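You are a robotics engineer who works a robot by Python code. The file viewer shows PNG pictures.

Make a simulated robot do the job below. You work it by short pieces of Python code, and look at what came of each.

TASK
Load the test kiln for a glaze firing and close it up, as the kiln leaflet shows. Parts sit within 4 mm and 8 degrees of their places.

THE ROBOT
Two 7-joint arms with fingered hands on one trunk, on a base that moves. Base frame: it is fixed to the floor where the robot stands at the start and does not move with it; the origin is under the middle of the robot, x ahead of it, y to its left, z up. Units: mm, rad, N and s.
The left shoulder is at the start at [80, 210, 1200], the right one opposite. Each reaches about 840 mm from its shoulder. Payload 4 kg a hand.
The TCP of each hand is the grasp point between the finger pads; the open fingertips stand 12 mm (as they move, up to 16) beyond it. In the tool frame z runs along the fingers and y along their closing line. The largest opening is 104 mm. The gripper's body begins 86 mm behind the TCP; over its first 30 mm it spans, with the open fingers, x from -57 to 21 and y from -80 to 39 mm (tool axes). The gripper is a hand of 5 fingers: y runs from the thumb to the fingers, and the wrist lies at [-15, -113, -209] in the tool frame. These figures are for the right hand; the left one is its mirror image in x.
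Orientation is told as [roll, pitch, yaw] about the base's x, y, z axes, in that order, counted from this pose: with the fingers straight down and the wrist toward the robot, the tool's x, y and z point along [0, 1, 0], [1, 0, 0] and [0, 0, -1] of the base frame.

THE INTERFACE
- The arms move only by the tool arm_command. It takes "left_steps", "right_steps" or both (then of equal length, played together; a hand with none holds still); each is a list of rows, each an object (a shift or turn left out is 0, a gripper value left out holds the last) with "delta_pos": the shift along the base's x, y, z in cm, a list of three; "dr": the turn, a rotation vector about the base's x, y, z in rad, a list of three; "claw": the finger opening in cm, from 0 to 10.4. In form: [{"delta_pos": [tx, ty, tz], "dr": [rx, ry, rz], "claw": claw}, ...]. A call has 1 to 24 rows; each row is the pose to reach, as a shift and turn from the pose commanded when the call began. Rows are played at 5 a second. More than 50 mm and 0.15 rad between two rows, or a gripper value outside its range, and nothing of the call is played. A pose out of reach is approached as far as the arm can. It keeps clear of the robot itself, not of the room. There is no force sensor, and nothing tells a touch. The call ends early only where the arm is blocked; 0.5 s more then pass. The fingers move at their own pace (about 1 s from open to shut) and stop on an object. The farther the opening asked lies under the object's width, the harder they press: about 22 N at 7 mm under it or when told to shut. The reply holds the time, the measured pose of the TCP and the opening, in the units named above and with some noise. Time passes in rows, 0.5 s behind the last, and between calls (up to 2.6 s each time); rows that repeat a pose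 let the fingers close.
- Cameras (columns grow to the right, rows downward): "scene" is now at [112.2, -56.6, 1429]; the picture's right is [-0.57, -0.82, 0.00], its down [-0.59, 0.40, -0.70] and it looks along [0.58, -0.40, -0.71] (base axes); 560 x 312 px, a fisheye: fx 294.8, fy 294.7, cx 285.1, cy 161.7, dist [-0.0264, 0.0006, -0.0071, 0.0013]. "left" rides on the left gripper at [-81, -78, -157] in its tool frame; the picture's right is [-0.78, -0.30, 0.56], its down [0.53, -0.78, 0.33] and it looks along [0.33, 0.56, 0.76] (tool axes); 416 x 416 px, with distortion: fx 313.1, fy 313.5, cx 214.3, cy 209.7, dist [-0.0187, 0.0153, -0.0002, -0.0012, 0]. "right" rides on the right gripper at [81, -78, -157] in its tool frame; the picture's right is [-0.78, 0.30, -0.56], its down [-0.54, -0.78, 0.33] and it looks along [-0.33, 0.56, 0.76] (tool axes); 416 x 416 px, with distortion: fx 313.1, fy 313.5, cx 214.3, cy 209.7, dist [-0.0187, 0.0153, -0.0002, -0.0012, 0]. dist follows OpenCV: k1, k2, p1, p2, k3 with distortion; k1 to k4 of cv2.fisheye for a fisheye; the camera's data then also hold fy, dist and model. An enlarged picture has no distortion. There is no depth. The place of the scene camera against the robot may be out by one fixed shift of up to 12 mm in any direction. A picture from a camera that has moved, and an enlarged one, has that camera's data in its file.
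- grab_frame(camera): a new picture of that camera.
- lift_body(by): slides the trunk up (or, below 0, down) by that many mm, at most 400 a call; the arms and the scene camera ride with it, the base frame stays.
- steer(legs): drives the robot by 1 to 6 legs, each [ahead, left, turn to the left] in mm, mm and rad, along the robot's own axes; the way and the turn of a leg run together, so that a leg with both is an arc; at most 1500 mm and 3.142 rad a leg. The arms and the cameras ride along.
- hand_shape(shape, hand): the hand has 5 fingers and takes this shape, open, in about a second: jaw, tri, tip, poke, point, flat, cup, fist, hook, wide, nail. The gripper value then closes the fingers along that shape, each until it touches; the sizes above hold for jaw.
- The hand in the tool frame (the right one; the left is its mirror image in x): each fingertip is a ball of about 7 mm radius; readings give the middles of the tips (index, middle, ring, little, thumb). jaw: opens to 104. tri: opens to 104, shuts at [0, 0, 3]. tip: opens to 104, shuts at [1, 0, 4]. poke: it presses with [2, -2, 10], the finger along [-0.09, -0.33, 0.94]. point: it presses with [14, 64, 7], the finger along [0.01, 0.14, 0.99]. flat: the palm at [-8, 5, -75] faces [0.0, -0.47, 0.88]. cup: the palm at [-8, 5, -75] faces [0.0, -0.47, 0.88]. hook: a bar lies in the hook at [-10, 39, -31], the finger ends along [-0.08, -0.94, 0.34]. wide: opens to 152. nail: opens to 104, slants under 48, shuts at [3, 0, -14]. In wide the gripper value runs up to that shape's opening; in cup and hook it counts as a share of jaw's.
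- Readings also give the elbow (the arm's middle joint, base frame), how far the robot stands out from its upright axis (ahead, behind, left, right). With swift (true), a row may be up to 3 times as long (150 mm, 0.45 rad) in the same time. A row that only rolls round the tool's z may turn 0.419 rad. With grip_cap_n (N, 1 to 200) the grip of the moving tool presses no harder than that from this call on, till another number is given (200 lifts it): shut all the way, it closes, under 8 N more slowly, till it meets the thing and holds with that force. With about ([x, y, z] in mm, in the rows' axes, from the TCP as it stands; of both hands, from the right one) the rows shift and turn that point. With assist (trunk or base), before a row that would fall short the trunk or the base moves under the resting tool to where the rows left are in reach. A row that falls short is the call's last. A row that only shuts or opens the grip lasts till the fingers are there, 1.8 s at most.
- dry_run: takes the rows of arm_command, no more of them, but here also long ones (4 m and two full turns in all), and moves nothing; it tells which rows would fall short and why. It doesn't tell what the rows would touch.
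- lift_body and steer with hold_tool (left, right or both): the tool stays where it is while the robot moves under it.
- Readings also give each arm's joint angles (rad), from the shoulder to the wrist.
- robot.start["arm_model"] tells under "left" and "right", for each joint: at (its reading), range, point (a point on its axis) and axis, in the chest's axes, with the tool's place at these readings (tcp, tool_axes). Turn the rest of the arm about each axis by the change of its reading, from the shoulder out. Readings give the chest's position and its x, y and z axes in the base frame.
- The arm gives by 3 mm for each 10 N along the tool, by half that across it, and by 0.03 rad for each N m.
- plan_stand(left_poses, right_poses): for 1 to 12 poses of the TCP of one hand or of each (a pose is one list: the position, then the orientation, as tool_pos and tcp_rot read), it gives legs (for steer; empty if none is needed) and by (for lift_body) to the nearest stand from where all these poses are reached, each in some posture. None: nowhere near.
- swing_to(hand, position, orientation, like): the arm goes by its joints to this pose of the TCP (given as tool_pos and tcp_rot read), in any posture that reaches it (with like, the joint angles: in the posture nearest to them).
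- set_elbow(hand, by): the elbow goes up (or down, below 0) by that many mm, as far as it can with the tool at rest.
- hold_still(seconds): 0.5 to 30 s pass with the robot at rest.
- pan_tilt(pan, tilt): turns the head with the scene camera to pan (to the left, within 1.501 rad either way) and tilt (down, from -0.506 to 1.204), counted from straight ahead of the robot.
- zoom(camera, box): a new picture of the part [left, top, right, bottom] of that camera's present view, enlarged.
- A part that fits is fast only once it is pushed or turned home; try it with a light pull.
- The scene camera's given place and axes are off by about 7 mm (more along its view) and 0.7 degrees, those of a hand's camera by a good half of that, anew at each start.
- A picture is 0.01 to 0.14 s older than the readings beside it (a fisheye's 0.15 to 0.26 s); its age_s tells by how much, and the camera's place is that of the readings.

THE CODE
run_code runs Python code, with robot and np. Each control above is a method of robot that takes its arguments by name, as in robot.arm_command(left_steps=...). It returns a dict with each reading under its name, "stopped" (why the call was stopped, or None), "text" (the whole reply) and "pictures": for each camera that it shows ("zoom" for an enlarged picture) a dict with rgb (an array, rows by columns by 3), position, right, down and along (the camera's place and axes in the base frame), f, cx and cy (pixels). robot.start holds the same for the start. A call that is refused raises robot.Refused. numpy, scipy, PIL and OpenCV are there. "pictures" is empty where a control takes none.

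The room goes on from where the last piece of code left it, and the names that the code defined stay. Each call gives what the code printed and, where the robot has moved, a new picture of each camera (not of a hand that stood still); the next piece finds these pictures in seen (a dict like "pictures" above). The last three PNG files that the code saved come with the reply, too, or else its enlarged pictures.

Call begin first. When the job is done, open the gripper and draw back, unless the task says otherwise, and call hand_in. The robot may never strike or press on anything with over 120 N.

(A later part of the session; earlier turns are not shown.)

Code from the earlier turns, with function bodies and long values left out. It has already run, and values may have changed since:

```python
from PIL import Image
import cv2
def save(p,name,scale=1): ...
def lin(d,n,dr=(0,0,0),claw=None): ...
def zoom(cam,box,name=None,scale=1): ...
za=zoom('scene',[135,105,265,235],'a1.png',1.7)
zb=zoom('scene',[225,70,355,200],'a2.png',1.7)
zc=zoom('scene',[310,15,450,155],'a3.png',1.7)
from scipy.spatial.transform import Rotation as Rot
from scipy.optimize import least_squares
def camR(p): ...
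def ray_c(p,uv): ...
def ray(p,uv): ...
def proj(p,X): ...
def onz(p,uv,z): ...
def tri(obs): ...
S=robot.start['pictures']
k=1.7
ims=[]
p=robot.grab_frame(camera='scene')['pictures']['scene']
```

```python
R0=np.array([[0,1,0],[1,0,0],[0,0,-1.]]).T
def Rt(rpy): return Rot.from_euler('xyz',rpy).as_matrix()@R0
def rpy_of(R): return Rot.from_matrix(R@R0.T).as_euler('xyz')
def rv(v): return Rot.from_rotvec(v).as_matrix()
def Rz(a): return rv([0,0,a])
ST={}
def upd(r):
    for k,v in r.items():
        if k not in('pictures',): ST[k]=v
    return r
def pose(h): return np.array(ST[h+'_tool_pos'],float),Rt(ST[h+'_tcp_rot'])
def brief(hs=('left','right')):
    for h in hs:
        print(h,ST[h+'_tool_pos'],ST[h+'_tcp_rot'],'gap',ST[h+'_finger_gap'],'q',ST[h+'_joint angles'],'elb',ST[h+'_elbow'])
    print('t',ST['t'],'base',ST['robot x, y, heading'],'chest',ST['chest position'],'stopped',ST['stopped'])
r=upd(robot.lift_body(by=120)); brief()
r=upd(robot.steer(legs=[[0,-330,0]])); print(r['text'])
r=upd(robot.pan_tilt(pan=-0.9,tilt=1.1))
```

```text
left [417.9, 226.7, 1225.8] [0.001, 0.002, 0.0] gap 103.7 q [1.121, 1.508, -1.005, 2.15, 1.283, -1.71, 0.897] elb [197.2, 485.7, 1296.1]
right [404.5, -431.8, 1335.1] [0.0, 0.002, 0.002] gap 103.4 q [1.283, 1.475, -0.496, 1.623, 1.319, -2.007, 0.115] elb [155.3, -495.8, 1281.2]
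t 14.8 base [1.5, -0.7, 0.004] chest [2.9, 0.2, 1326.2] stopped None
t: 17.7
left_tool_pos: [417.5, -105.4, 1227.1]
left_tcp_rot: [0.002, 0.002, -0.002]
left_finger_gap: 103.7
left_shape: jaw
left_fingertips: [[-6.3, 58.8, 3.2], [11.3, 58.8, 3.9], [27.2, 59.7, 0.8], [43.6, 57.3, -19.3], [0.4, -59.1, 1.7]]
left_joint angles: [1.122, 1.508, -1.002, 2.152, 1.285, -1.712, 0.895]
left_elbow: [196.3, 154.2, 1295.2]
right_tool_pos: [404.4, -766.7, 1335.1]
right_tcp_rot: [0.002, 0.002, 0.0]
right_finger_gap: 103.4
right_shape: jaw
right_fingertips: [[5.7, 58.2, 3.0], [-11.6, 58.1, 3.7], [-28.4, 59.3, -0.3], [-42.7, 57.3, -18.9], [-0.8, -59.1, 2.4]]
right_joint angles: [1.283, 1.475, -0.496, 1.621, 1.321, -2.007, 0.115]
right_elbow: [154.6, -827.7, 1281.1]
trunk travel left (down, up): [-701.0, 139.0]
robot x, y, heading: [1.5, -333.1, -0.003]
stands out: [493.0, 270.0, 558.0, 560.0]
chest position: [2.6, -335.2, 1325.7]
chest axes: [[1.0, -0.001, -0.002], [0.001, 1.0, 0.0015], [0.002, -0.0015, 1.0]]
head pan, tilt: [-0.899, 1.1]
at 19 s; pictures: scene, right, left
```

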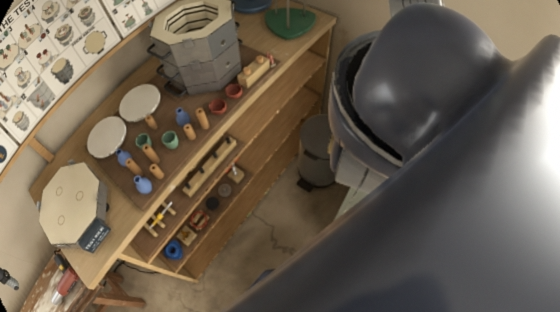

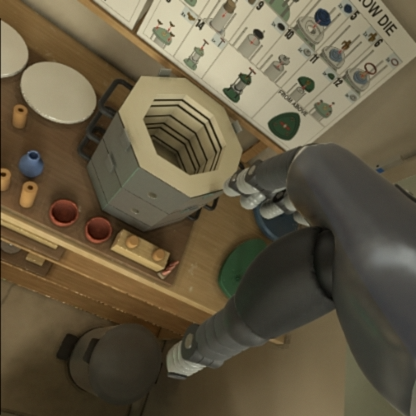

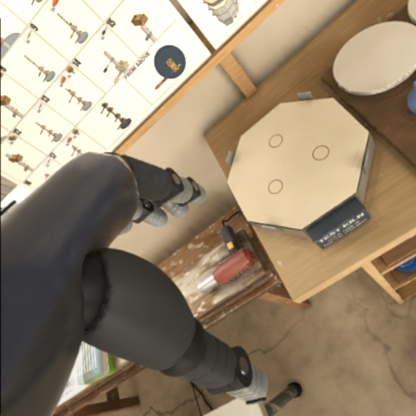

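```python
AM=robot.start['arm_model']
def fk_chest(h,q,full=False):
    m=AM[h]; R=np.eye(3); t=np.zeros(3); pts=[]; axs=[]
    for i in range(7):
        a=np.array(m['axis'][i]); a=a/np.linalg.norm(a); p=np.array(m['point'][i])
        pts.append(R@p+t); axs.append(R@a)
        Ri=rv(a*(q[i]-m['at'][i])); t=t+R@(p-Ri@p); R=R@Ri
    P=R@np.array(m['tcp'])+t; T=R@np.array(m['tool_axes']).T
    return (P,T,np.array(pts),np.array(axs)) if full else (P,T)
def chest(): return np.array(ST['chest position']),np.array(ST['chest axes']).T
def fk(h,q,ch=None):
    c,C=ch or chest(); P,T,pts,axs=fk_chest(h,q,True); return C@P+c,C@T,pts@C.T+c
for h in('left','right'):
    P,T,pts=fk(h,ST[h+'_joint angles']); print(P,rpy_of(T),pts[3])
def ik(h,pos,R,q0,ch=None,margin=0.03,it=80):
    c,C=ch or chest(); pos=C.T@(np.array(pos)-c); R=C.T@R
    rg=np.array(AM[h]['range']); lo=rg[:,0]+margin; hi=rg[:,1]-margin
    q=np.clip(np.array(q0,float),lo,hi)
    for _ in range(it):
        P,T,pts,axs=fk_chest(h,q,True)
        e=np.r_[pos-P,200*Rot.from_matrix(R@T.T).as_rotvec()]
        if np.linalg.norm(e)<0.3: break
        J=np.r_[np.cross(axs,P-pts).T,200*axs.T]
        free=np.ones(7,bool)
        for k in range(3):
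            Jf=J*free; dq=Jf.T@np.linalg.solve(Jf@Jf.T+100*np.eye(6),e)
            bad=((q<=lo+1e-9)&(dq<0))|((q>=hi-1e-9)&(dq>0))
            if not bad.any(): break
            free&=~bad
        n=np.abs(dq).max()
        if n>0.3: dq*=0.3/n
        q=np.clip(q+dq,lo,hi)
    return q,np.linalg.norm(e)
def rows_to(h,wps,step=40,astep=0.13,claw=None,start=None):
    """wps: list of (pos,R); rows relative to the measured pose"""
    p0,Ra=start or pose(h); rows=[]; p,R=p0,Ra
    for w in wps:
        pn=p if w[0] is None else np.array(w[0],float); Rn=R if w[1] is None else w[1]
        st=w[2] if len(w)>2 else step
        v=Rot.from_matrix(Rn@R.T).as_rotvec()
        n=max(1,int(np.ceil(max(np.linalg.norm(pn-p)/st,np.linalg.norm(v)/astep))))
        for i in range(1,n+1):
            row={'delta_pos':list((p+(pn-p)*i/n-p0)/10),'dr':list(Rot.from_matrix(rv(v*i/n)@R@Ra.T).as_rotvec())}
            if claw is not None: row['claw']=claw/10
            rows.append(row)
        p,R=pn,Rn
    return rows
def rebase(rows,prev):
    d=np.array(prev['delta_pos']); Rp=rv(prev['dr']); out=[]
    for r in rows:
        r=dict(r); r['delta_pos']=list(np.array(r['delta_pos'])-d); r['dr']=list(Rot.from_matrix(rv(r['dr'])@Rp.T).as_rotvec()); out.append(r)
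    return out
LAST={}
def play(rowsd,**kw):
    rowsd=dict(rowsd)
    while True:
        r=upd(robot.arm_command(**{h+'_steps':v[:24] for h,v in rowsd.items()},**kw)); LAST['r']=r
        if r['stopped']: print('STOPPED',r['stopped']); return r
        if len(next(iter(rowsd.values())))<=24: return r
        rowsd={h:rebase(v[24:],v[23]) for h,v in rowsd.items()}
def err(h,pos,R):
    p,Rm=pose(h); return np.array(pos)-p,Rot.from_matrix(R@Rm.T).as_rotvec()
def go(h,pos=None,R=None,step=40,astep=0.13,claw=None,fix=0,via=(),**kw):
    p0,Ra=pose(h); pos=p0 if pos is None else np.array(pos,float); R=Ra if R is None else R
    r=play({h:rows_to(h,list(via)+[(pos,R)],step,astep,claw)},**kw)
    if r['stopped']: print(r['text'][:600]); raise RuntimeError('stopped')
    for i in range(fix):
        e,a=err(h,pos,R)
        if np.linalg.norm(e)<0.6 and np.linalg.norm(a)<0.004: break
        if np.linalg.norm(e)>10: print('big error',e,a); raise RuntimeError('err')
        r=play({h:rows_to(h,[(pos,R)])})
    return r
upd(robot.pan_tilt(pan=-0.05,tilt=0.42))
p=robot.grab_frame(camera='scene')['pictures']['scene']; save(p,'a1.png',1.8)
z=zoom('right',[0,0,416,416]); print({a:(b if a!='rgb' else b.shape) for a,b in z.items()})
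```

```text
[ 414.71 -103.05 1227.87] [-0.  0. -0.] [ 194.7   155.62 1296.45]
[ 401.5  -762.99 1336.8 ] [-0. -0.  0.] [ 154.74 -828.32 1281.24]
{'position': array([ 327.7, -683.6, 1492.8]), 'right': array([ 0.3 , -0.78,  0.56]), 'down': array([-0.78, -0.53, -0.33]), 'along': array([ 0.55, -0.33, -0.76]), 'f': 311.5, 'cx': 213.4, 'cy': 209.5, 'age_s': 0.029, 'rgb': (416, 416, 3)}
at 20 s; pictures: scene, a1.png
```

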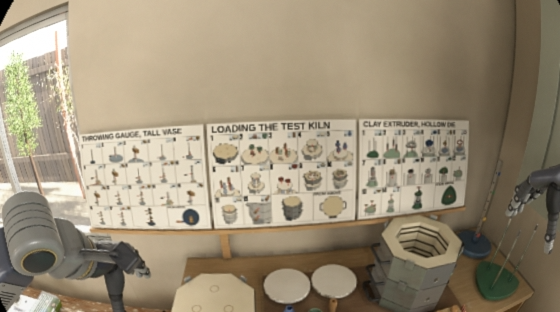

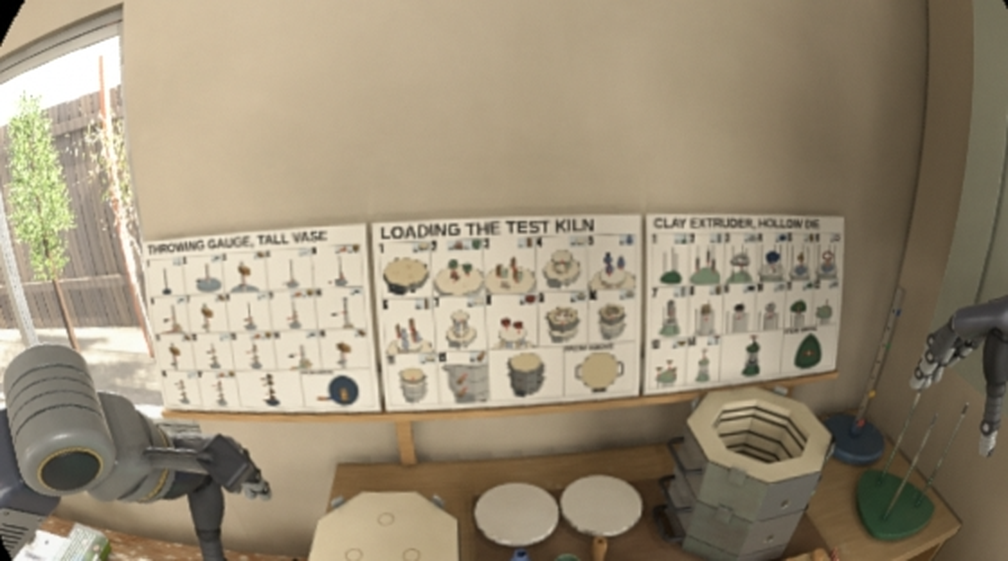

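```python
upd(robot.steer(legs=[[110,0,0]])); brief()
go('right',(470,-560,1230),Rt([0,0,0])); brief()
upd(robot.pan_tilt(pan=-0.2,tilt=0.8))
for sh in ('tri','nail','tip'):
    r=upd(robot.hand_shape(shape=sh,hand='right')); print(sh,r['right_fingertips'],r['right_finger_gap'])
    for c in (50,25,0):
        r=play({'right':[{'claw':c/10}]}); print(c,r['right_fingertips'],r['right_finger_gap'])
r=play({'right':[{'claw':3.5}]})
```

```text
left [527.9, -104.9, 1227.4] [0.001, 0.004, -0.002] gap 103.7 q [1.124, 1.508, -1.0, 2.154, 1.286, -1.712, 0.897] elb [300.7, 151.1, 1299.3]
right [514.9, -765.4, 1335.0] [0.002, 0.004, 0.002] gap 103.7 q [1.283, 1.475, -0.494, 1.623, 1.321, -2.009, 0.115] elb [261.9, -828.6, 1280.8]
t 22.1 base [109.4, -332.4, -0.002] chest [115.6, -333.1, 1326.5] stopped None
left [528.6, -104.0, 1225.4] [-0.001, 0.002, -0.002] gap 103.7 q [1.124, 1.506, -1.005, 2.154, 1.281, -1.71, 0.895] elb [300.7, 151.1, 1299.3]
right [473.2, -558.0, 1227.6] [-0.002, 0.002, -0.003] gap 103.7 q [1.26, 1.573, -0.934, 2.325, 1.445, -1.707, 0.997] elb [266.4, -833.9, 1314.1]
t 23.8 base [109.2, -332.3, -0.004] chest [113.3, -332.4, 1326.4] stopped None
tri [[9.0, 57.4, 2.6], [-8.5, 58.7, 4.3], [-25.2, -8.5, -51.9], [-37.8, -9.5, -56.5], [-0.8, -59.1, 2.4]] 102.3
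50 [[9.2, 32.0, 3.7], [-9.4, 32.0, 4.3], [-25.1, -6.9, -54.8], [-35.4, -8.5, -61.7], [-0.5, -33.1, 2.4]] 48.4
25 [[8.7, 15.8, 3.5], [-9.4, 16.1, 3.6], [-25.3, -6.7, -57.0], [-36.9, -7.7, -63.0], [1.3, -12.8, 1.3]] 22.8
0 [[9.1, 2.9, 4.7], [-9.6, 4.2, 3.0], [-25.2, -6.5, -56.0], [-36.0, -8.5, -63.1], [-0.5, -3.4, 3.0]] 0.0
nail [[2.4, 52.0, 5.3], [-10.0, -5.7, -44.0], [-25.2, -6.5, -56.0], [-36.0, -8.5, -63.1], [-0.7, -51.2, 4.4]] 94.3
50 [[2.0, 22.2, -11.9], [-9.5, -3.6, -49.3], [-25.4, -6.6, -57.1], [-36.4, -7.4, -63.9], [0.6, -23.0, -13.5]] 39.5
25 [[1.8, 20.5, -14.0], [-8.8, -3.2, -46.9], [-25.8, -6.8, -54.6], [-36.7, -8.0, -62.4], [2.2, -21.8, -14.8]] 26.3
0 [[3.7, 5.1, -13.3], [-8.8, -3.2, -46.9], [-25.8, -6.8, -54.6], [-37.2, -7.3, -61.1], [2.9, -7.1, -14.1]] 0.1
tip [[0.0, 54.0, 4.0], [-8.8, -3.2, -46.9], [-25.8, -6.8, -54.6], [-35.7, -8.1, -62.3], [-0.5, -57.2, 1.8]] 94.2
50 [[0.1, 32.3, 3.7], [-8.8, -3.2, -46.9], [-25.8, -6.8, -54.6], [-35.7, -8.1, -62.3], [0.2, -32.9, 3.4]] 48.6
25 [[0.3, 15.4, 3.0], [-9.4, -3.4, -47.8], [-25.5, -7.7, -55.4], [-35.7, -8.1, -62.3], [-0.3, -18.6, 1.7]] 24.4
0 [[1.6, 0.7, 2.6], [-9.4, -3.8, -46.4], [-25.2, -7.7, -54.5], [-35.7, -8.1, -62.3], [-7.2, -3.3, 1.7]] 0.2
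at 47 s; pictures: scene, right, left
```

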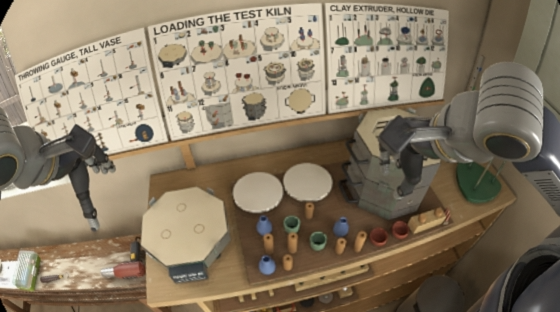

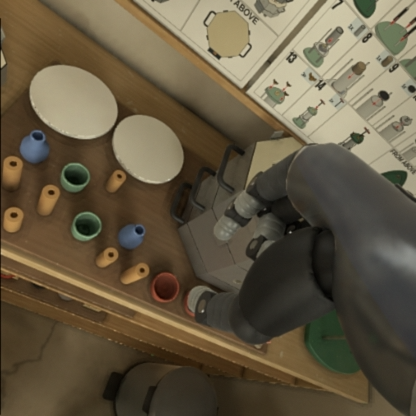

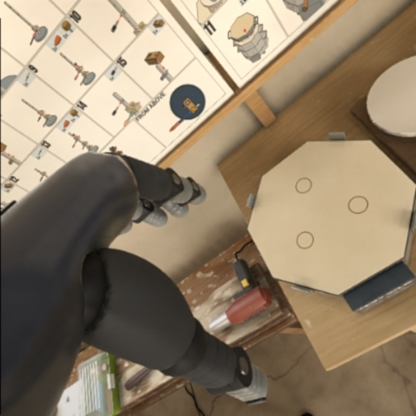

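```python
upd(robot.hand_shape(shape='tri',hand='right'))
CAL=[]
def snap(cam,boxes,tag=''):
    out=[]
    for b in boxes:
        r=robot.zoom(camera=cam,box=[int(x) for x in b]); z=dict(r['pictures']['zoom']); z['cam']=cam; z['box']=b; z['tag']=tag
        z['st']={k:v for k,v in ST.items() if k!='text'}
        out.append(z)
    return out
BOX={'right':[[0,0,208,208],[0,150,208,358],[190,0,398,208]],'left':[[208,0,416,208],[208,150,416,358],[18,0,226,208]]}
poses=[((520,-560,1230),(0,0,0)),((560,-480,1200),(0,-0.5,0.3)),((560,-450,1180),(0.3,-0.3,0.8)),((520,-600,1250),(-0.3,-0.4,0.5)),((600,-520,1150),(0.0,-0.1,-0.4)),((560,-420,1150),(0.45,0,0)),((600,-480,1120),(-0.3,0.1,0.5)),((620,-450,1220),(0,-0.8,0.0)),((560,-500,1200),(0,0,1.3))]
q=ST['right_joint angles']
for p,e in poses:
    q,er=ik('right',p,Rt(e),q); print(p,e,q,round(er,1))
```

```text
(520, -560, 1230) (0, 0, 0) [ 1.17  1.57 -1.04  2.16  1.34 -1.64  0.91] 0.1
(560, -480, 1200) (0, -0.5, 0.3) [ 1.23  1.19 -1.4   2.38  0.61 -1.12  0.83] 0.0
(560, -450, 1180) (0.3, -0.3, 0.8) [ 1.17  1.34 -1.38  1.88  1.85 -0.92 -0.18] 0.0
(520, -600, 1250) (-0.3, -0.4, 0.5) [ 1.79  1.62 -1.21  2.35  1.39 -0.79  0.21] 0.0
(600, -520, 1150) (0.0, -0.1, -0.4) [ 0.8   1.63 -1.53  2.    0.9  -1.6   1.59] 0.0
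(560, -420, 1150) (0.45, 0, 0) [ 0.98  1.39 -1.45  2.12  1.03 -1.13  1.32] 0.1
(600, -480, 1120) (-0.3, 0.1, 0.5) [ 0.77  1.69 -1.63  1.91  1.1  -1.21  0.65] 0.0
(620, -450, 1220) (0, -0.8, 0.0) [ 0.79  1.39 -1.71  2.26 -0.1  -1.48  1.55] 0.0
(560, -500, 1200) (0, 0, 1.3) [ 1.04  2.11 -1.77  1.67 -0.49  0.94  2.12] 0.1
at 48 s; pictures: scene, right
```

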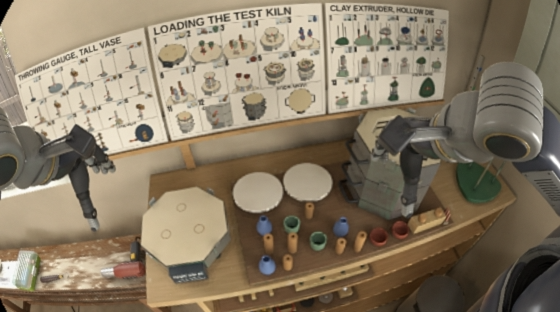

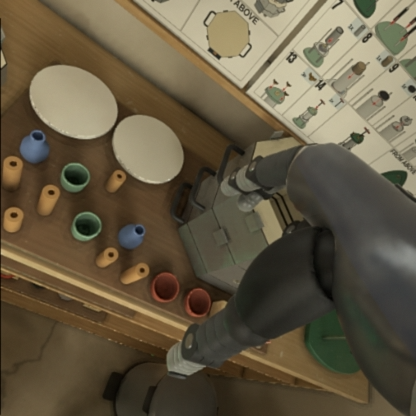

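```python
for p,e in poses[:8]:
    go('right',p,Rt(e)); upd(robot.hold_still(seconds=0.5))
    CAL+=snap('right',BOX['right'])
    print(p,e,err('right',p,Rt(e)))
def mosaic(ims,nc,name,sz=None):
    ims=[i['rgb'] if isinstance(i,dict) else i for i in ims]
    if sz: ims=[cv2.resize(i,(sz,int(sz*i.shape[0]/i.shape[1])),interpolation=cv2.INTER_AREA if sz<i.shape[1] else cv2.INTER_CUBIC) for i in ims]
    h=max(i.shape[0] for i in ims);w=max(i.shape[1] for i in ims); nr=-(-len(ims)//nc)
    M=np.zeros((nr*h,nc*w,3),np.uint8)
    for k,i in enumerate(ims): M[k//nc*h:k//nc*h+i.shape[0],k%nc*w:k%nc*w+i.shape[1]]=i
    Image.fromarray(M).save(name)
mosaic(CAL,6,'a1.png',200)
```

```text
(520, -560, 1230) (0, 0, 0) (array([ 3.2, -2.3, -0.2]), array([ 0.  ,  0.01, -0.  ]))
(560, -480, 1200) (0, -0.5, 0.3) (array([-0.4,  2. , -3.3]), array([-0., -0.,  0.]))
(560, -450, 1180) (0.3, -0.3, 0.8) (array([-0.1, -0.3, -0.2]), array([-0.,  0.,  0.]))
(520, -600, 1250) (-0.3, -0.4, 0.5) (array([4.3, 1.3, 1.6]), array([ 0., -0., -0.]))
(600, -520, 1150) (0.0, -0.1, -0.4) (array([-2.1, -2.2, -0.5]), array([ 0., -0., -0.]))
(560, -420, 1150) (0.45, 0, 0) (array([-0.7,  1.9, -0.5]), array([ 0.  , -0.01,  0.01]))
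(600, -480, 1120) (-0.3, 0.1, 0.5) (array([-2.6, -0.5, -0.1]), array([ 0.  , -0.01, -0.  ]))
(620, -450, 1220) (0, -0.8, 0.0) (array([ 2.2, -1.4,  1.8]), array([-0.,  0., -0.]))
at 65 s; pictures: scene, right, a1.png
```

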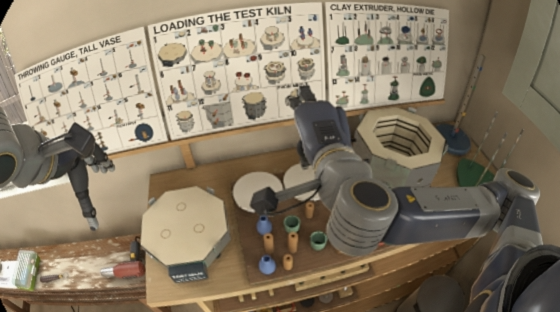

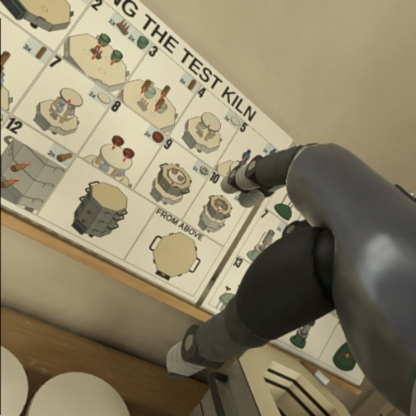

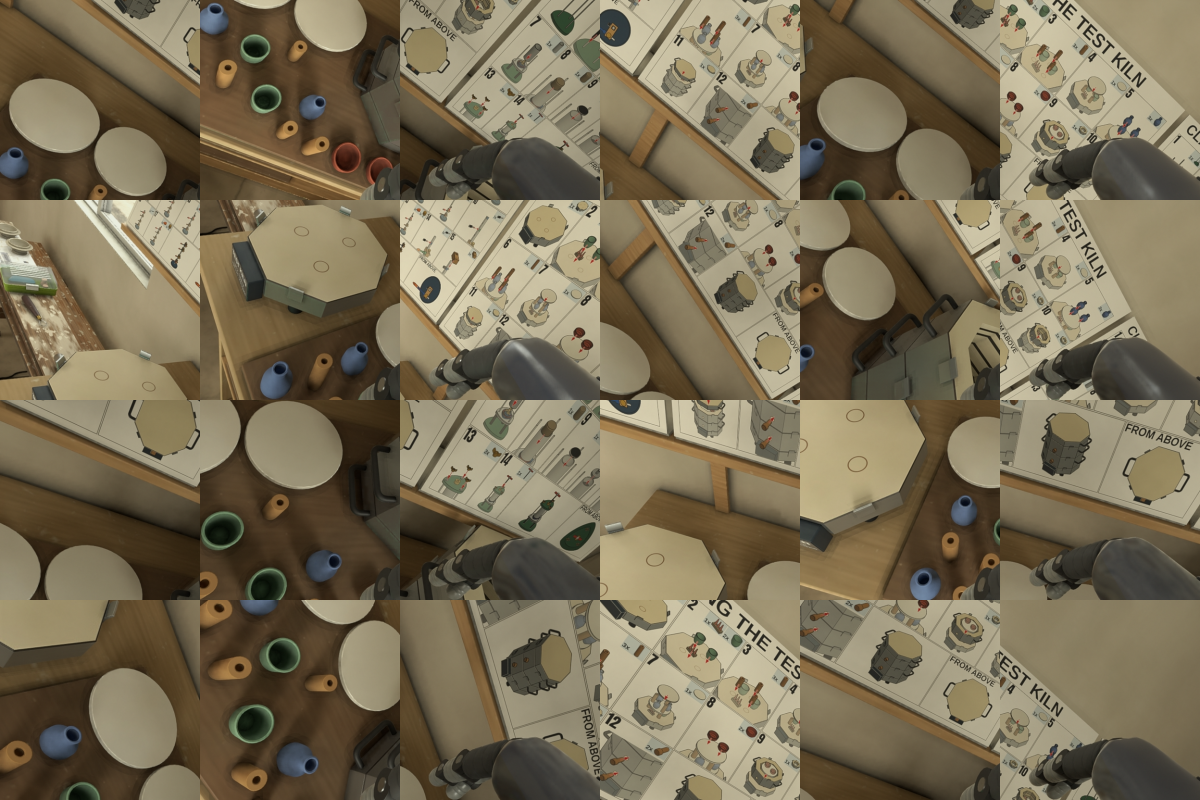

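```python
L2=snap('right',[[55,10,145,100]])[0]; L3=snap('right',[[108,55,198,145]])[0]; L8=snap('right',[[70,105,160,195]])[0]
save(L2,'a1.png',2.2);save(L3,'a2.png',2.2);save(L8,'a3.png',2.2)
```

```text
at 65 s; pictures: a1.png, a2.png, a3.png
```

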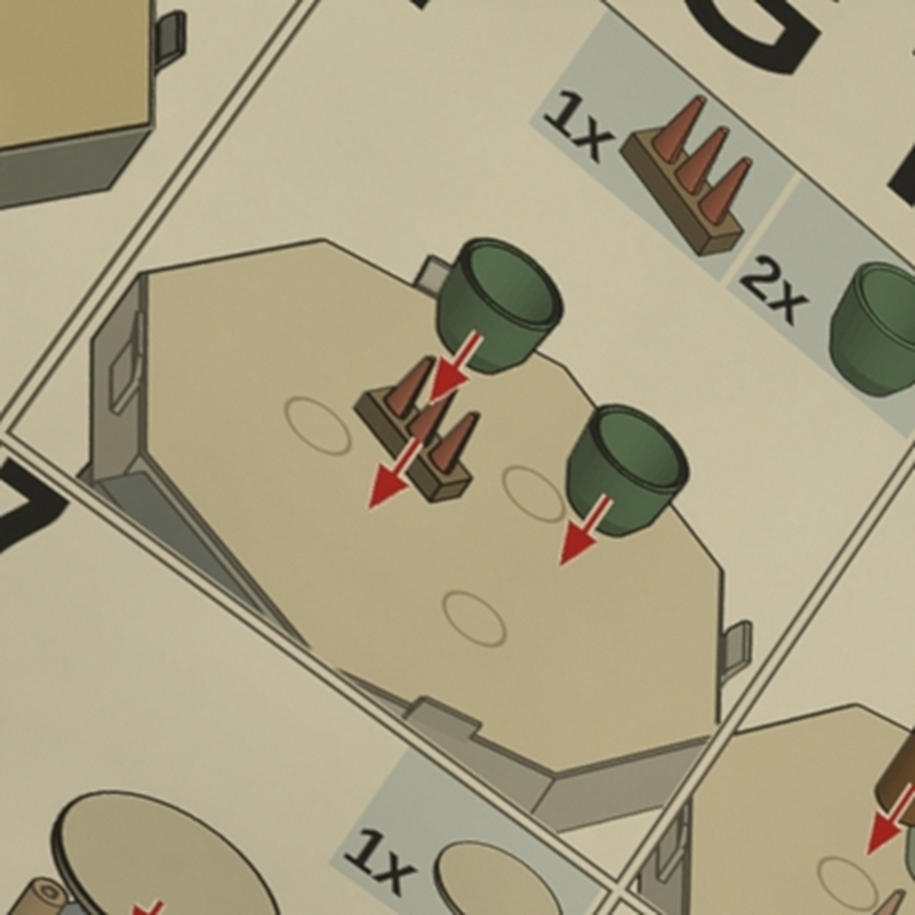

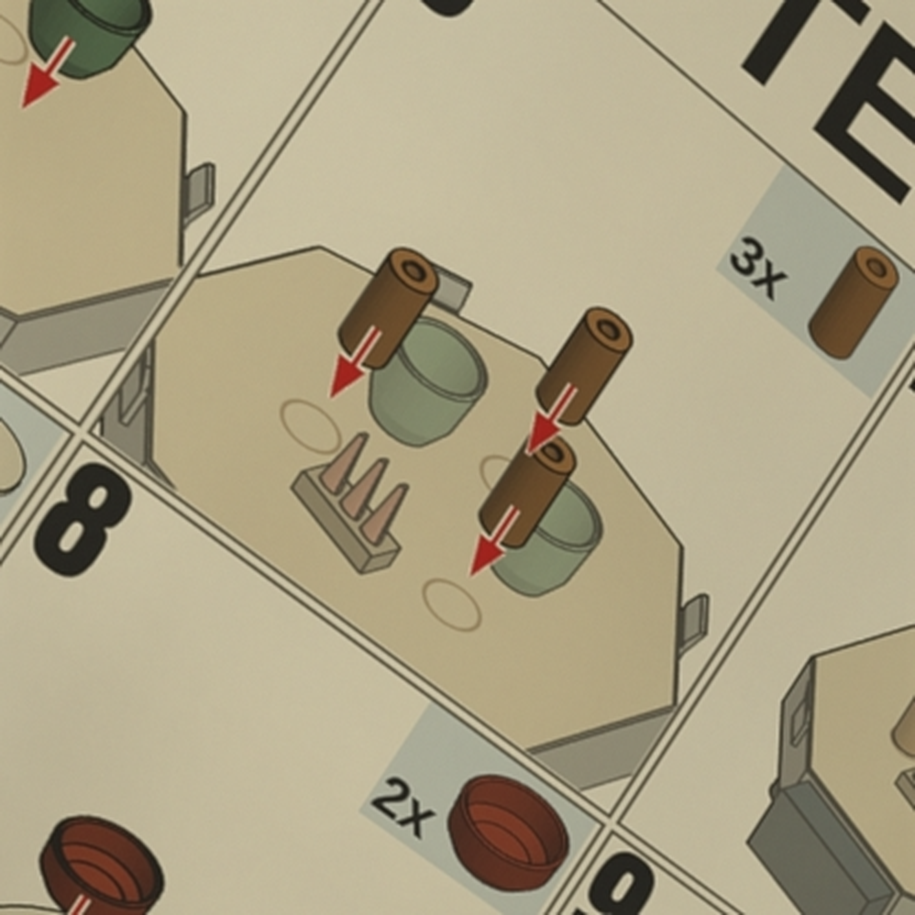

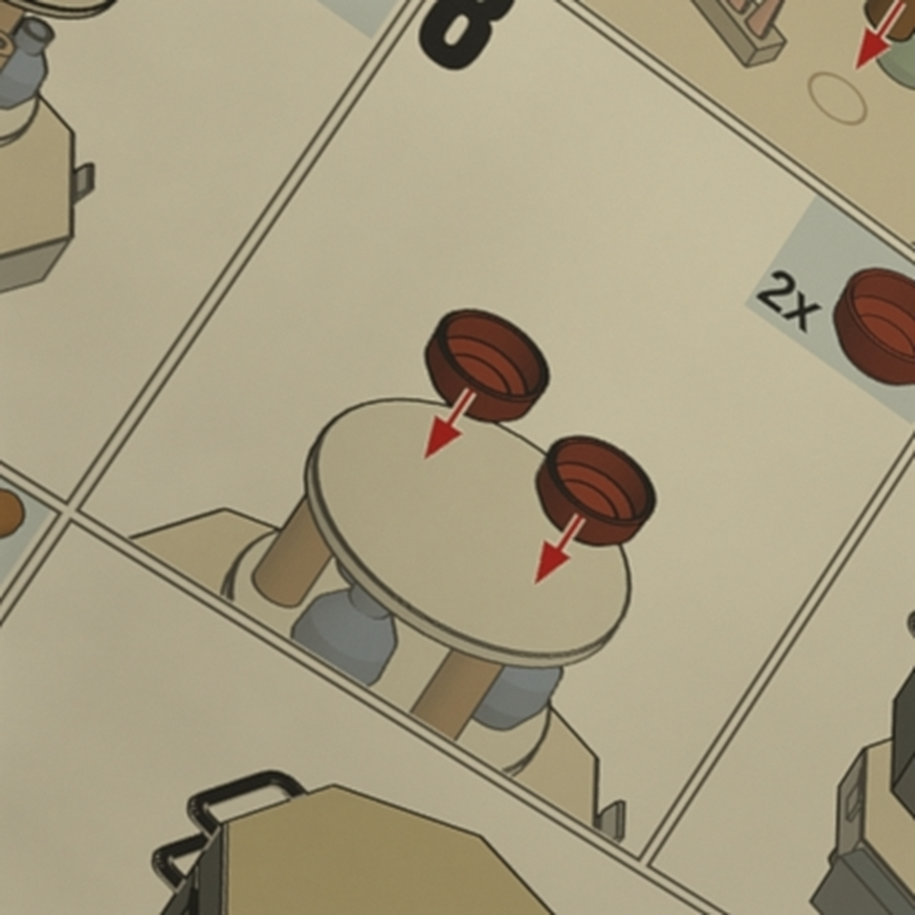

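```python
LEAF={2:L2,3:L3,8:L8}
LEAF[7]=snap('right',[[15,65,105,155]])[0]; LEAF[4]=snap('right',[[160,85,245,170]])[0]; LEAF[9]=snap('right',[[133,140,213,220]])[0]
LEAF[10]=snap('right',[[175,172,255,252]])[0]; LEAF[13]=snap('right',[[55,165,145,255]])[0]; LEAF[14]=snap('right',[[130,205,220,295]])[0]
pc=seen['right']
# rough leaflet plane x~950
def onx(p,uv,x):
    d=ray(p,uv); return p['position']+d*(x-p['position'][0])/d[0]
P5=onx(pc,(240,160),950); P1=onx(pc,(30,10),950); P6=onx(pc,(-5,60),950); P12=onx(pc,(25,170),950)
print(P5,P1,P6,P12)
def look(cam,X,w):
    p=robot.grab_frame(camera=cam)['pictures'][cam]; u,v=proj(p,X); H,W=p['rgb'].shape[:2]
    u=np.clip(u,w/2,W-w/2); v=np.clip(v,w/2,H-w/2)
    return snap(cam,[[round(u-w/2),round(v-w/2),round(u-w/2)+w,round(v-w/2)+w]])[0]
go('right',(620,-540,1260),Rt((0,-0.8,0.0))); upd(robot.hold_still(seconds=0.5))
LEAF[5]=look('right',P5,90); CAL+=snap('right',BOX['right'])
go('right',(600,-400,1230),Rt((0,-0.8,0.3))); upd(robot.hold_still(seconds=0.5))
LEAF[1]=look('right',P1,100);LEAF[6]=look('right',P6,100);LEAF[12]=look('right',P12,100); CAL+=snap('right',BOX['right'])
mosaic([LEAF[k] for k in sorted(LEAF)],5,'a1.png',260)
```

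```text
[ 950.   -529.65 1296.32] [ 950.   -181.07 1281.96] [ 950.   -176.42 1202.68] [ 950.   -274.58 1093.82]
at 69 s; pictures: scene, right, a1.png
```

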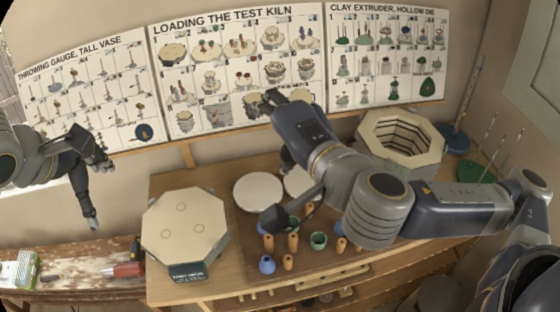

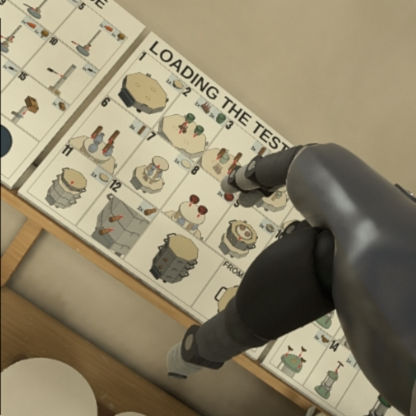

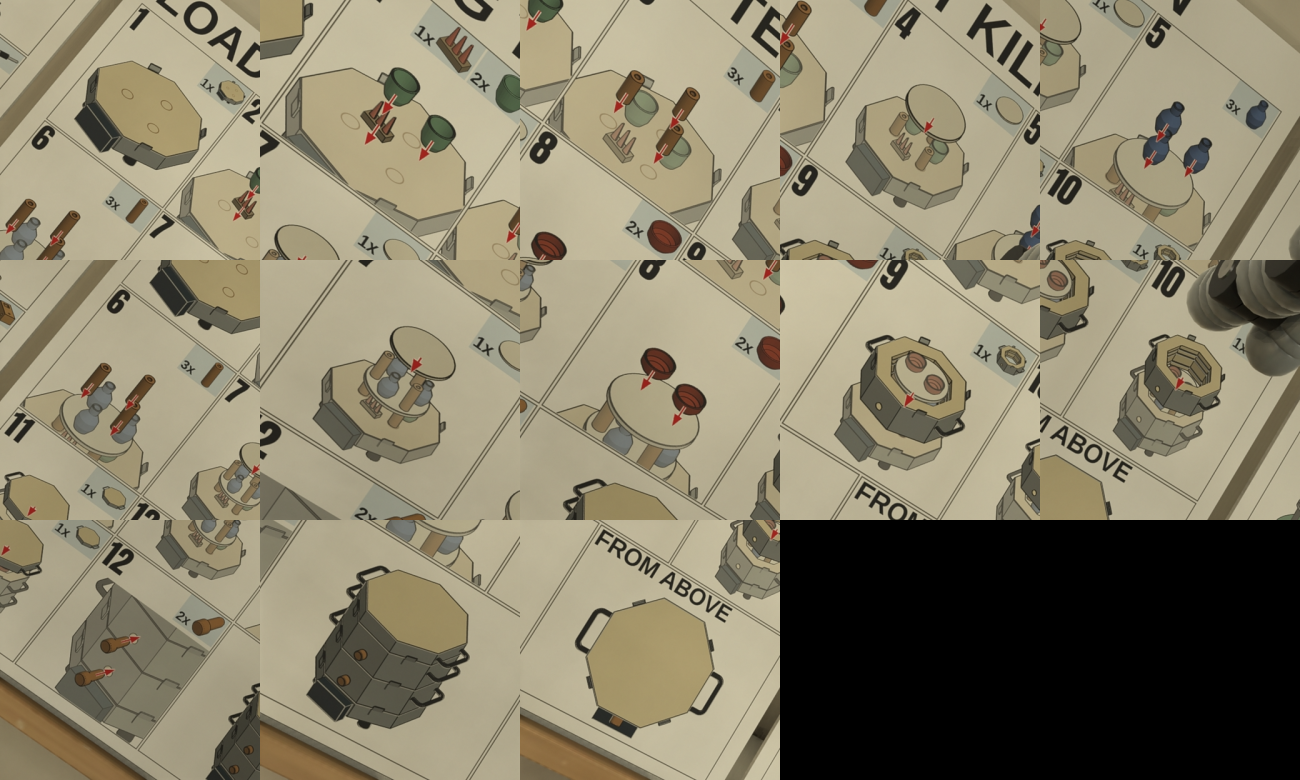

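```python
LEAF['6b']=look('right',P6,70)
go('right',(500,-720,1250),Rt((0,0,0)),via=[((520,-560,1260),Rt((0,-0.3,0)))])
upd(robot.hand_shape(shape='tri',hand='left'))
lposes=[((560,-200,1200),(0,0,0)),((560,-230,1200),(0,-0.5,-0.3)),((580,-260,1180),(-0.3,-0.3,-0.8)),((540,-120,1220),(0.3,-0.4,-0.6)),((600,-260,1150),(0.0,-0.1,0.3)),((560,-280,1150),(-0.45,0,0)),((620,-200,1120),(0.3,0.1,-0.5)),((620,-300,1220),(0,-0.8,0.0))]
for p,e in lposes:
    go('left',p,Rt(e)); upd(robot.hold_still(seconds=0.5))
    CAL+=snap('left',BOX['left'])
go('left',(500,0,1230),Rt((0,0,0)))
for pan,tilt in [(-0.2,0.8),(0.1,0.5),(-0.5,0.6),(0.1,1.0),(-0.3,0.3)]:
    upd(robot.pan_tilt(pan=pan,tilt=tilt)); upd(robot.hold_still(seconds=0.5))
    for X,w in [((950,-280,1200),140),((950,-480,1200),140),((950,-720,1200),140),((670,-170,920),140),((620,-470,900),150)]:
        CAL.append(look('scene',np.array(X,float),w))
mosaic(CAL[30:],10,'a1.png',140)
```

```text
at 101 s; pictures: scene, right, left, a1.png
```

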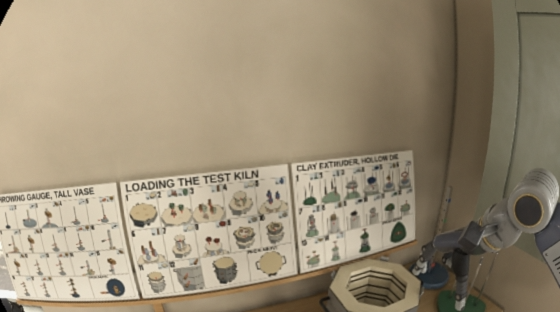

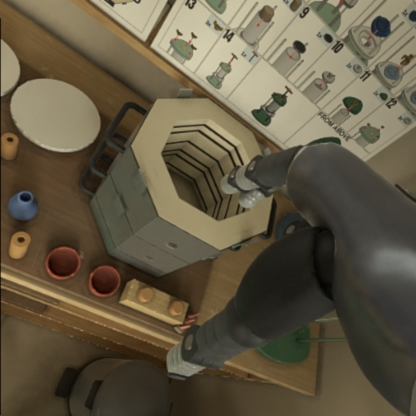

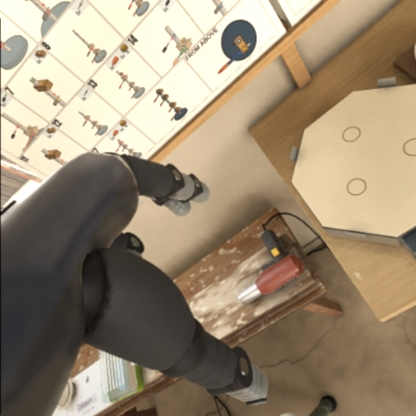

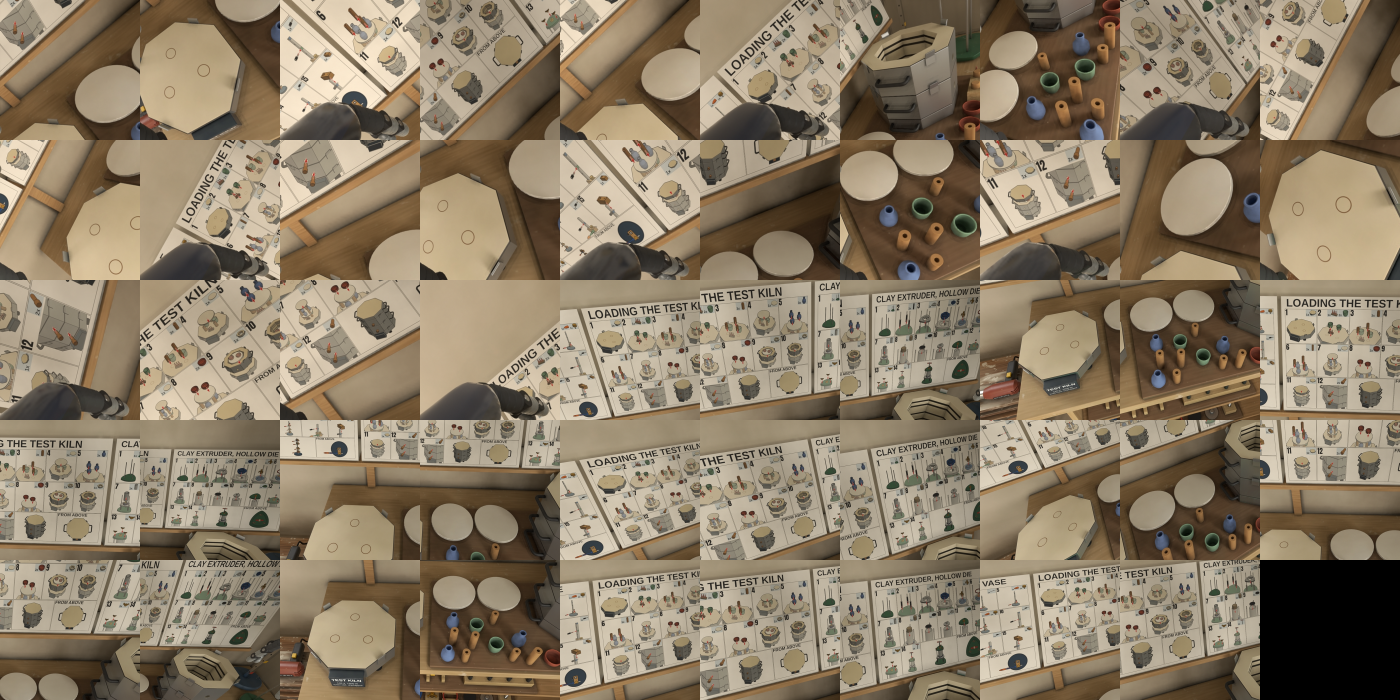

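```python
import time
t0=time.time()
sift=cv2.SIFT_create(nfeatures=900,contrastThreshold=0.03,enable_precise_upscale=True) if 'enable_precise_upscale' in cv2.SIFT_create.__doc__ else cv2.SIFT_create(nfeatures=900,contrastThreshold=0.03)
print(cv2.__version__,'enable_precise_upscale' in cv2.SIFT_create.__doc__)
for z in CAL:
    g=cv2.cvtColor(z['rgb'],cv2.COLOR_RGB2GRAY); kp,de=sift.detectAndCompute(g,None)
    z['kp']=np.array([k.pt for k in kp]).reshape(-1,2); z['de']=de
bf=cv2.BFMatcher(); MT=[]
for i in range(len(CAL)):
    for j in range(i+1,len(CAL)):
        a,b=CAL[i],CAL[j]
        if len(a['kp'])<10 or len(b['kp'])<10: continue
        if np.linalg.norm(a['position']-b['position'])<60: continue
        m=[x for x,y in bf.knnMatch(a['de'],b['de'],k=2) if x.distance<0.7*y.distance]
        if len(m)<15: continue
        ua=a['kp'][[x.queryIdx for x in m]]; ub=b['kp'][[x.trainIdx for x in m]]
        if a['cam']==b['cam']!='scene':
            ok=np.linalg.norm(ray_c(a,ua)-ray_c(b,ub),axis=1)>0.02; ua=ua[ok]; ub=ub[ok]
            if len(ua)<15: continue
        H,inl=cv2.findHomography(ua,ub,cv2.RANSAC,1.2)
        if H is None or inl.sum()<15: continue
        inl=inl.ravel()>0; ua=ua[inl]; ub=ub[inl]
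        sel=np.random.permutation(len(ua))[:40]
        MT.append((i,j,ua[sel],ub[sel]))
print(len(MT),time.time()-t0)
```

```text
4.12.0 True
780 66.81267309188843
at 101 s; pictures: none, as the robot has not moved
```

```python
CI={'left':0,'right':1,'scene':2}
def corr(p,x=None,cam=None):
    x=CX if x is None else x; cam=cam or p['cam']; k=CI[cam]*7
    R=camR(p); U,_,Vt=np.linalg.svd(R); R=U@Vt
    q=dict(p); Rn=R@rv(x[k:k+3]/1000)
    q['position']=p['position']+R@x[k+3:k+6]+(x[21:24] if cam=='scene' else 0)
    q['right'],q['down'],q['along']=Rn.T
    s=1+x[k+6]/1000; q['f']=p['f']*s
    if 'fy' in p: q['fy']=p['fy']*s
    q['cam']=cam; return q
def pairres(a,b,ua,ub):
    da=ray(a,ua); db=ray(b,ub); t=b['position']-a['position']
    n=np.cross(da,db); e=n@t
    return e/np.sqrt((np.cross(t,da)**2).sum(1)+(np.cross(t,db)**2).sum(1))*1000
def res(x,M):
    C=[corr({k:z[k] for k in('position','right','down','along','f','cx','cy','cam')},x) for z in CAL]
    return np.concatenate([pairres(C[i],C[j],ua,ub) for i,j,ua,ub in M]+[x*0.1])
M=[(i,j,ua[:12],ub[:12]) for i,j,ua,ub in MT]
t0=time.time()
s=least_squares(res,np.zeros(24),args=(M,),loss='soft_l1',f_scale=1.5,max_nfev=12,diff_step=None,x_scale=1.0)
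CX=s.x; print(CX[:21].reshape(3,7),CX[21:],time.time()-t0)
r0=res(np.zeros(24),M); r1=res(CX,M); print(np.median(np.abs(r0)),np.median(np.abs(r1)),np.percentile(np.abs(r1),[75,90,95]))
```

```text
[[ -0.2    9.65   2.29  -1.54  -1.     0.97  21.03]
 [  2.4   -7.38  -2.38  -2.99   5.82 -31.31  69.59]
 [ 18.88 -19.76  -2.37  -0.54   9.58   2.69 -12.61]] [  2.6   -3.11 -10.23] 70.20408010482788
6.545318298219685 0.7119658733150149 [1.41 2.7  3.78]
at 101 s; pictures: none, as the robot has not moved
```

```python
par={}
def find(a):
    while par.setdefault(a,a)!=a: par[a]=par[par[a]]; a=par[a]
    return a
for i,j,ua,ub in MT:
    for u,v in zip(ua,ub): par[find((i,round(u[0],2),round(u[1],2)))]=find((j,round(v[0],2),round(v[1],2)))
tr={}
for a in list(par): tr.setdefault(find(a),[]).append(a)
tracks=[t for t in tr.values() if len(t)>=3 and len(set(a[0] for a in t))==len(t)]
print(len(tracks),sum(map(len,tracks)))
oi=np.array([a[0] for t in tracks for a in t]); ouv=np.array([a[1:] for t in tracks for a in t]); ot=np.array([k for k,t in enumerate(tracks) for a in t])
grp=[];gk={}
for z in CAL: grp.append(gk.setdefault((z['cam'],z['st']['t']),len(gk)))
grp=np.array(grp); NG=len(gk)
def orth(R): U,_,Vt=np.linalg.svd(R); return U@Vt
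Rs=np.array([orth(camR(z)) for z in CAL]); Ps=np.array([z['position'] for z in CAL]); Fs=np.array([z['f'] for z in CAL]); Cs=np.array([[z['cx'],z['cy']] for z in CAL]); Ks=np.array([CI[z['cam']] for z in CAL])
def ba_res(x,w,ret=False):
    c=x[:21].reshape(3,7)[Ks]; g=x[24:].reshape(NG,6)[grp] if len(x)>24 else np.zeros((len(CAL),6))
    R=Rs@Rot.from_rotvec((c[:,:3]+g[:,:3])/1000).as_matrix(); P=Ps+np.einsum('nij,nj->ni',Rs,c[:,3:6]+g[:,3:])+np.outer(Ks==2,x[21:24]); F=Fs*(1+c[:,6]/1000)
    n=(ouv-Cs[oi])/F[oi,None]; d=np.einsum('nij,nj->ni',R[oi],np.c_[n,np.ones(len(n))]); d/=np.linalg.norm(d,axis=1)[:,None]
    Mx=(np.eye(3)-d[:,:,None]*d[:,None,:])*(w**2*np.where(Ks[oi]==2,0.4,1))[:,None,None]
    A=np.zeros((len(tracks),3,3)); b=np.zeros((len(tracks),3)); np.add.at(A,ot,Mx); np.add.at(b,ot,np.einsum('nij,nj->ni',Mx,P[oi]))
    X=np.linalg.solve(A+1e-9*np.eye(3),b[...,None])[...,0]
    cc=np.einsum('nji,nj->ni',R[oi],X[ot]-P[oi]); e=(cc[:,:2]/cc[:,2:]*F[oi,None]+Cs[oi]-ouv)
    if ret: return e,X
    return (e*w[:,None]).ravel()
def ba(x0,prior,its=6):
    x=x0.copy(); w=np.ones(len(oi))
    for it in range(its):
        e,X=ba_res(x,w,True); en=np.linalg.norm(e,axis=1); sc=max(2*np.median(en),0.6); w=1/np.sqrt(1+(en/sc)**4)+1e-4
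        r=ba_res(x,w); J=np.array([(ba_res(x+0.01*np.eye(len(x))[k],w)-r)/0.01 for k in range(len(x))]).T
        x=x-np.linalg.solve(J.T@J+np.diag(prior**2),J.T@r+prior**2*x)
    e,X=ba_res(x,w,True); print('median px',np.median(np.linalg.norm(e,axis=1)))
    return x,X,w,e
t0=time.time()
pr=np.r_[np.tile([.2,.2,.2,.5,.5,.5,1000],3),[.3]*3]
x1,X,w,e=ba(np.zeros(24),pr,8); print(x1[:21].reshape(3,7),x1[21:24],time.time()-t0)
pr2=np.r_[pr,np.tile([3,3,3,8,8,8],NG)]
x2,X,w,e=ba(np.r_[x1,np.zeros(NG*6)],pr2,4); print(x2[:21].reshape(3,7),x2[21:24],time.time()-t0); print(x2[24:].reshape(NG,6))
```

```text
1422 11809
median px 0.2850206885719257
[[ -6.22  11.72   3.88  -1.72  -1.48   8.04  -0.  ]
 [ -9.85  -2.73  -3.81  -6.29   1.24  -4.11   0.  ]
 [  9.62 -16.33  -2.64  -2.6    5.97  -5.06   0.  ]] [ 1.13 -2.52 -7.59] 3.7213432788848877
median px 0.19810814171738927
[[ -6.28   7.62   1.8    0.37  -2.94   7.44   0.  ]
 [ -9.11  -7.08  -4.89  -2.47   1.86  -4.18   0.  ]
 [  8.95 -18.08  -3.58  -2.32   6.57  -4.34  -0.  ]] [ 1.16 -4.88 -4.85] 12.71668028831482
[[ 0.19  0.17  0.01  0.03 -0.04 -0.03]
 [ 0.03  0.36  0.    0.09 -0.12  0.36]
 [-0.81 -0.06  0.38  0.    0.24  0.09]
 [-1.03  0.62 -0.05  0.16  0.26  0.11]
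 [-0.46  0.19  0.16  0.07  0.14  0.06]
 [-0.    0.01  0.01  0.    0.    0.  ]
 [ 0.13 -0.4  -0.31 -0.13 -0.09  0.09]
 [-1.1  -1.76 -0.32 -0.54  0.44 -0.4 ]
 [ 2.56  0.83  0.16  0.29 -0.74 -0.23]
 [ 0.44  0.01 -0.08  0.01 -0.08 -0.05]
 [ 0.31 -0.46 -0.06 -0.14 -0.08 -0.11]
 [-0.09  0.33  0.96  0.19  0.01  0.05]
 [-1.1   0.4   0.04  0.06  0.3   0.05]
 [ 1.65 -0.86 -0.9  -0.26 -0.49  0.01]
 [ 0.46 -0.9  -0.33 -0.37 -0.17 -0.23]
 [-0.25  0.79  0.33  0.28  0.04  0.11]
 [-0.84  0.42 -0.21  0.12  0.32  0.16]
 [-0.16  0.31  0.2   0.12  0.05 -0.02]
 [-0.06  0.22  0.04  0.02  0.02 -0.05]
 [-0.12 -0.1   0.46 -0.01  0.01 -0.05]
 [ 0.16  0.16 -0.62  0.03 -0.01  0.02]
 [ 0.22 -0.04  0.13  0.01 -0.05 -0.  ]
 [-0.15 -0.32 -0.02 -0.05  0.05  0.07]]
at 101 s; pictures: none, as the robot has not moved
```

```python
CX=x2[:24].copy()
upd(robot.pan_tilt(pan=-0.25,tilt=0.9)); upd(robot.hold_still(seconds=0.5))
ov=look('scene',np.array([620,-480,900.]),130); ov2=look('scene',np.array([600,-780,900.]),130); ov3=look('scene',np.array([670,-165,920.]),110)
CAL2=[ov,ov2,ov3]
save(ov,'a1.png',2);save(ov2,'a2.png',2);save(ov3,'a3.png',2)
```

```text
at 103 s; pictures: scene, a1.png, a2.png, a3.png
```

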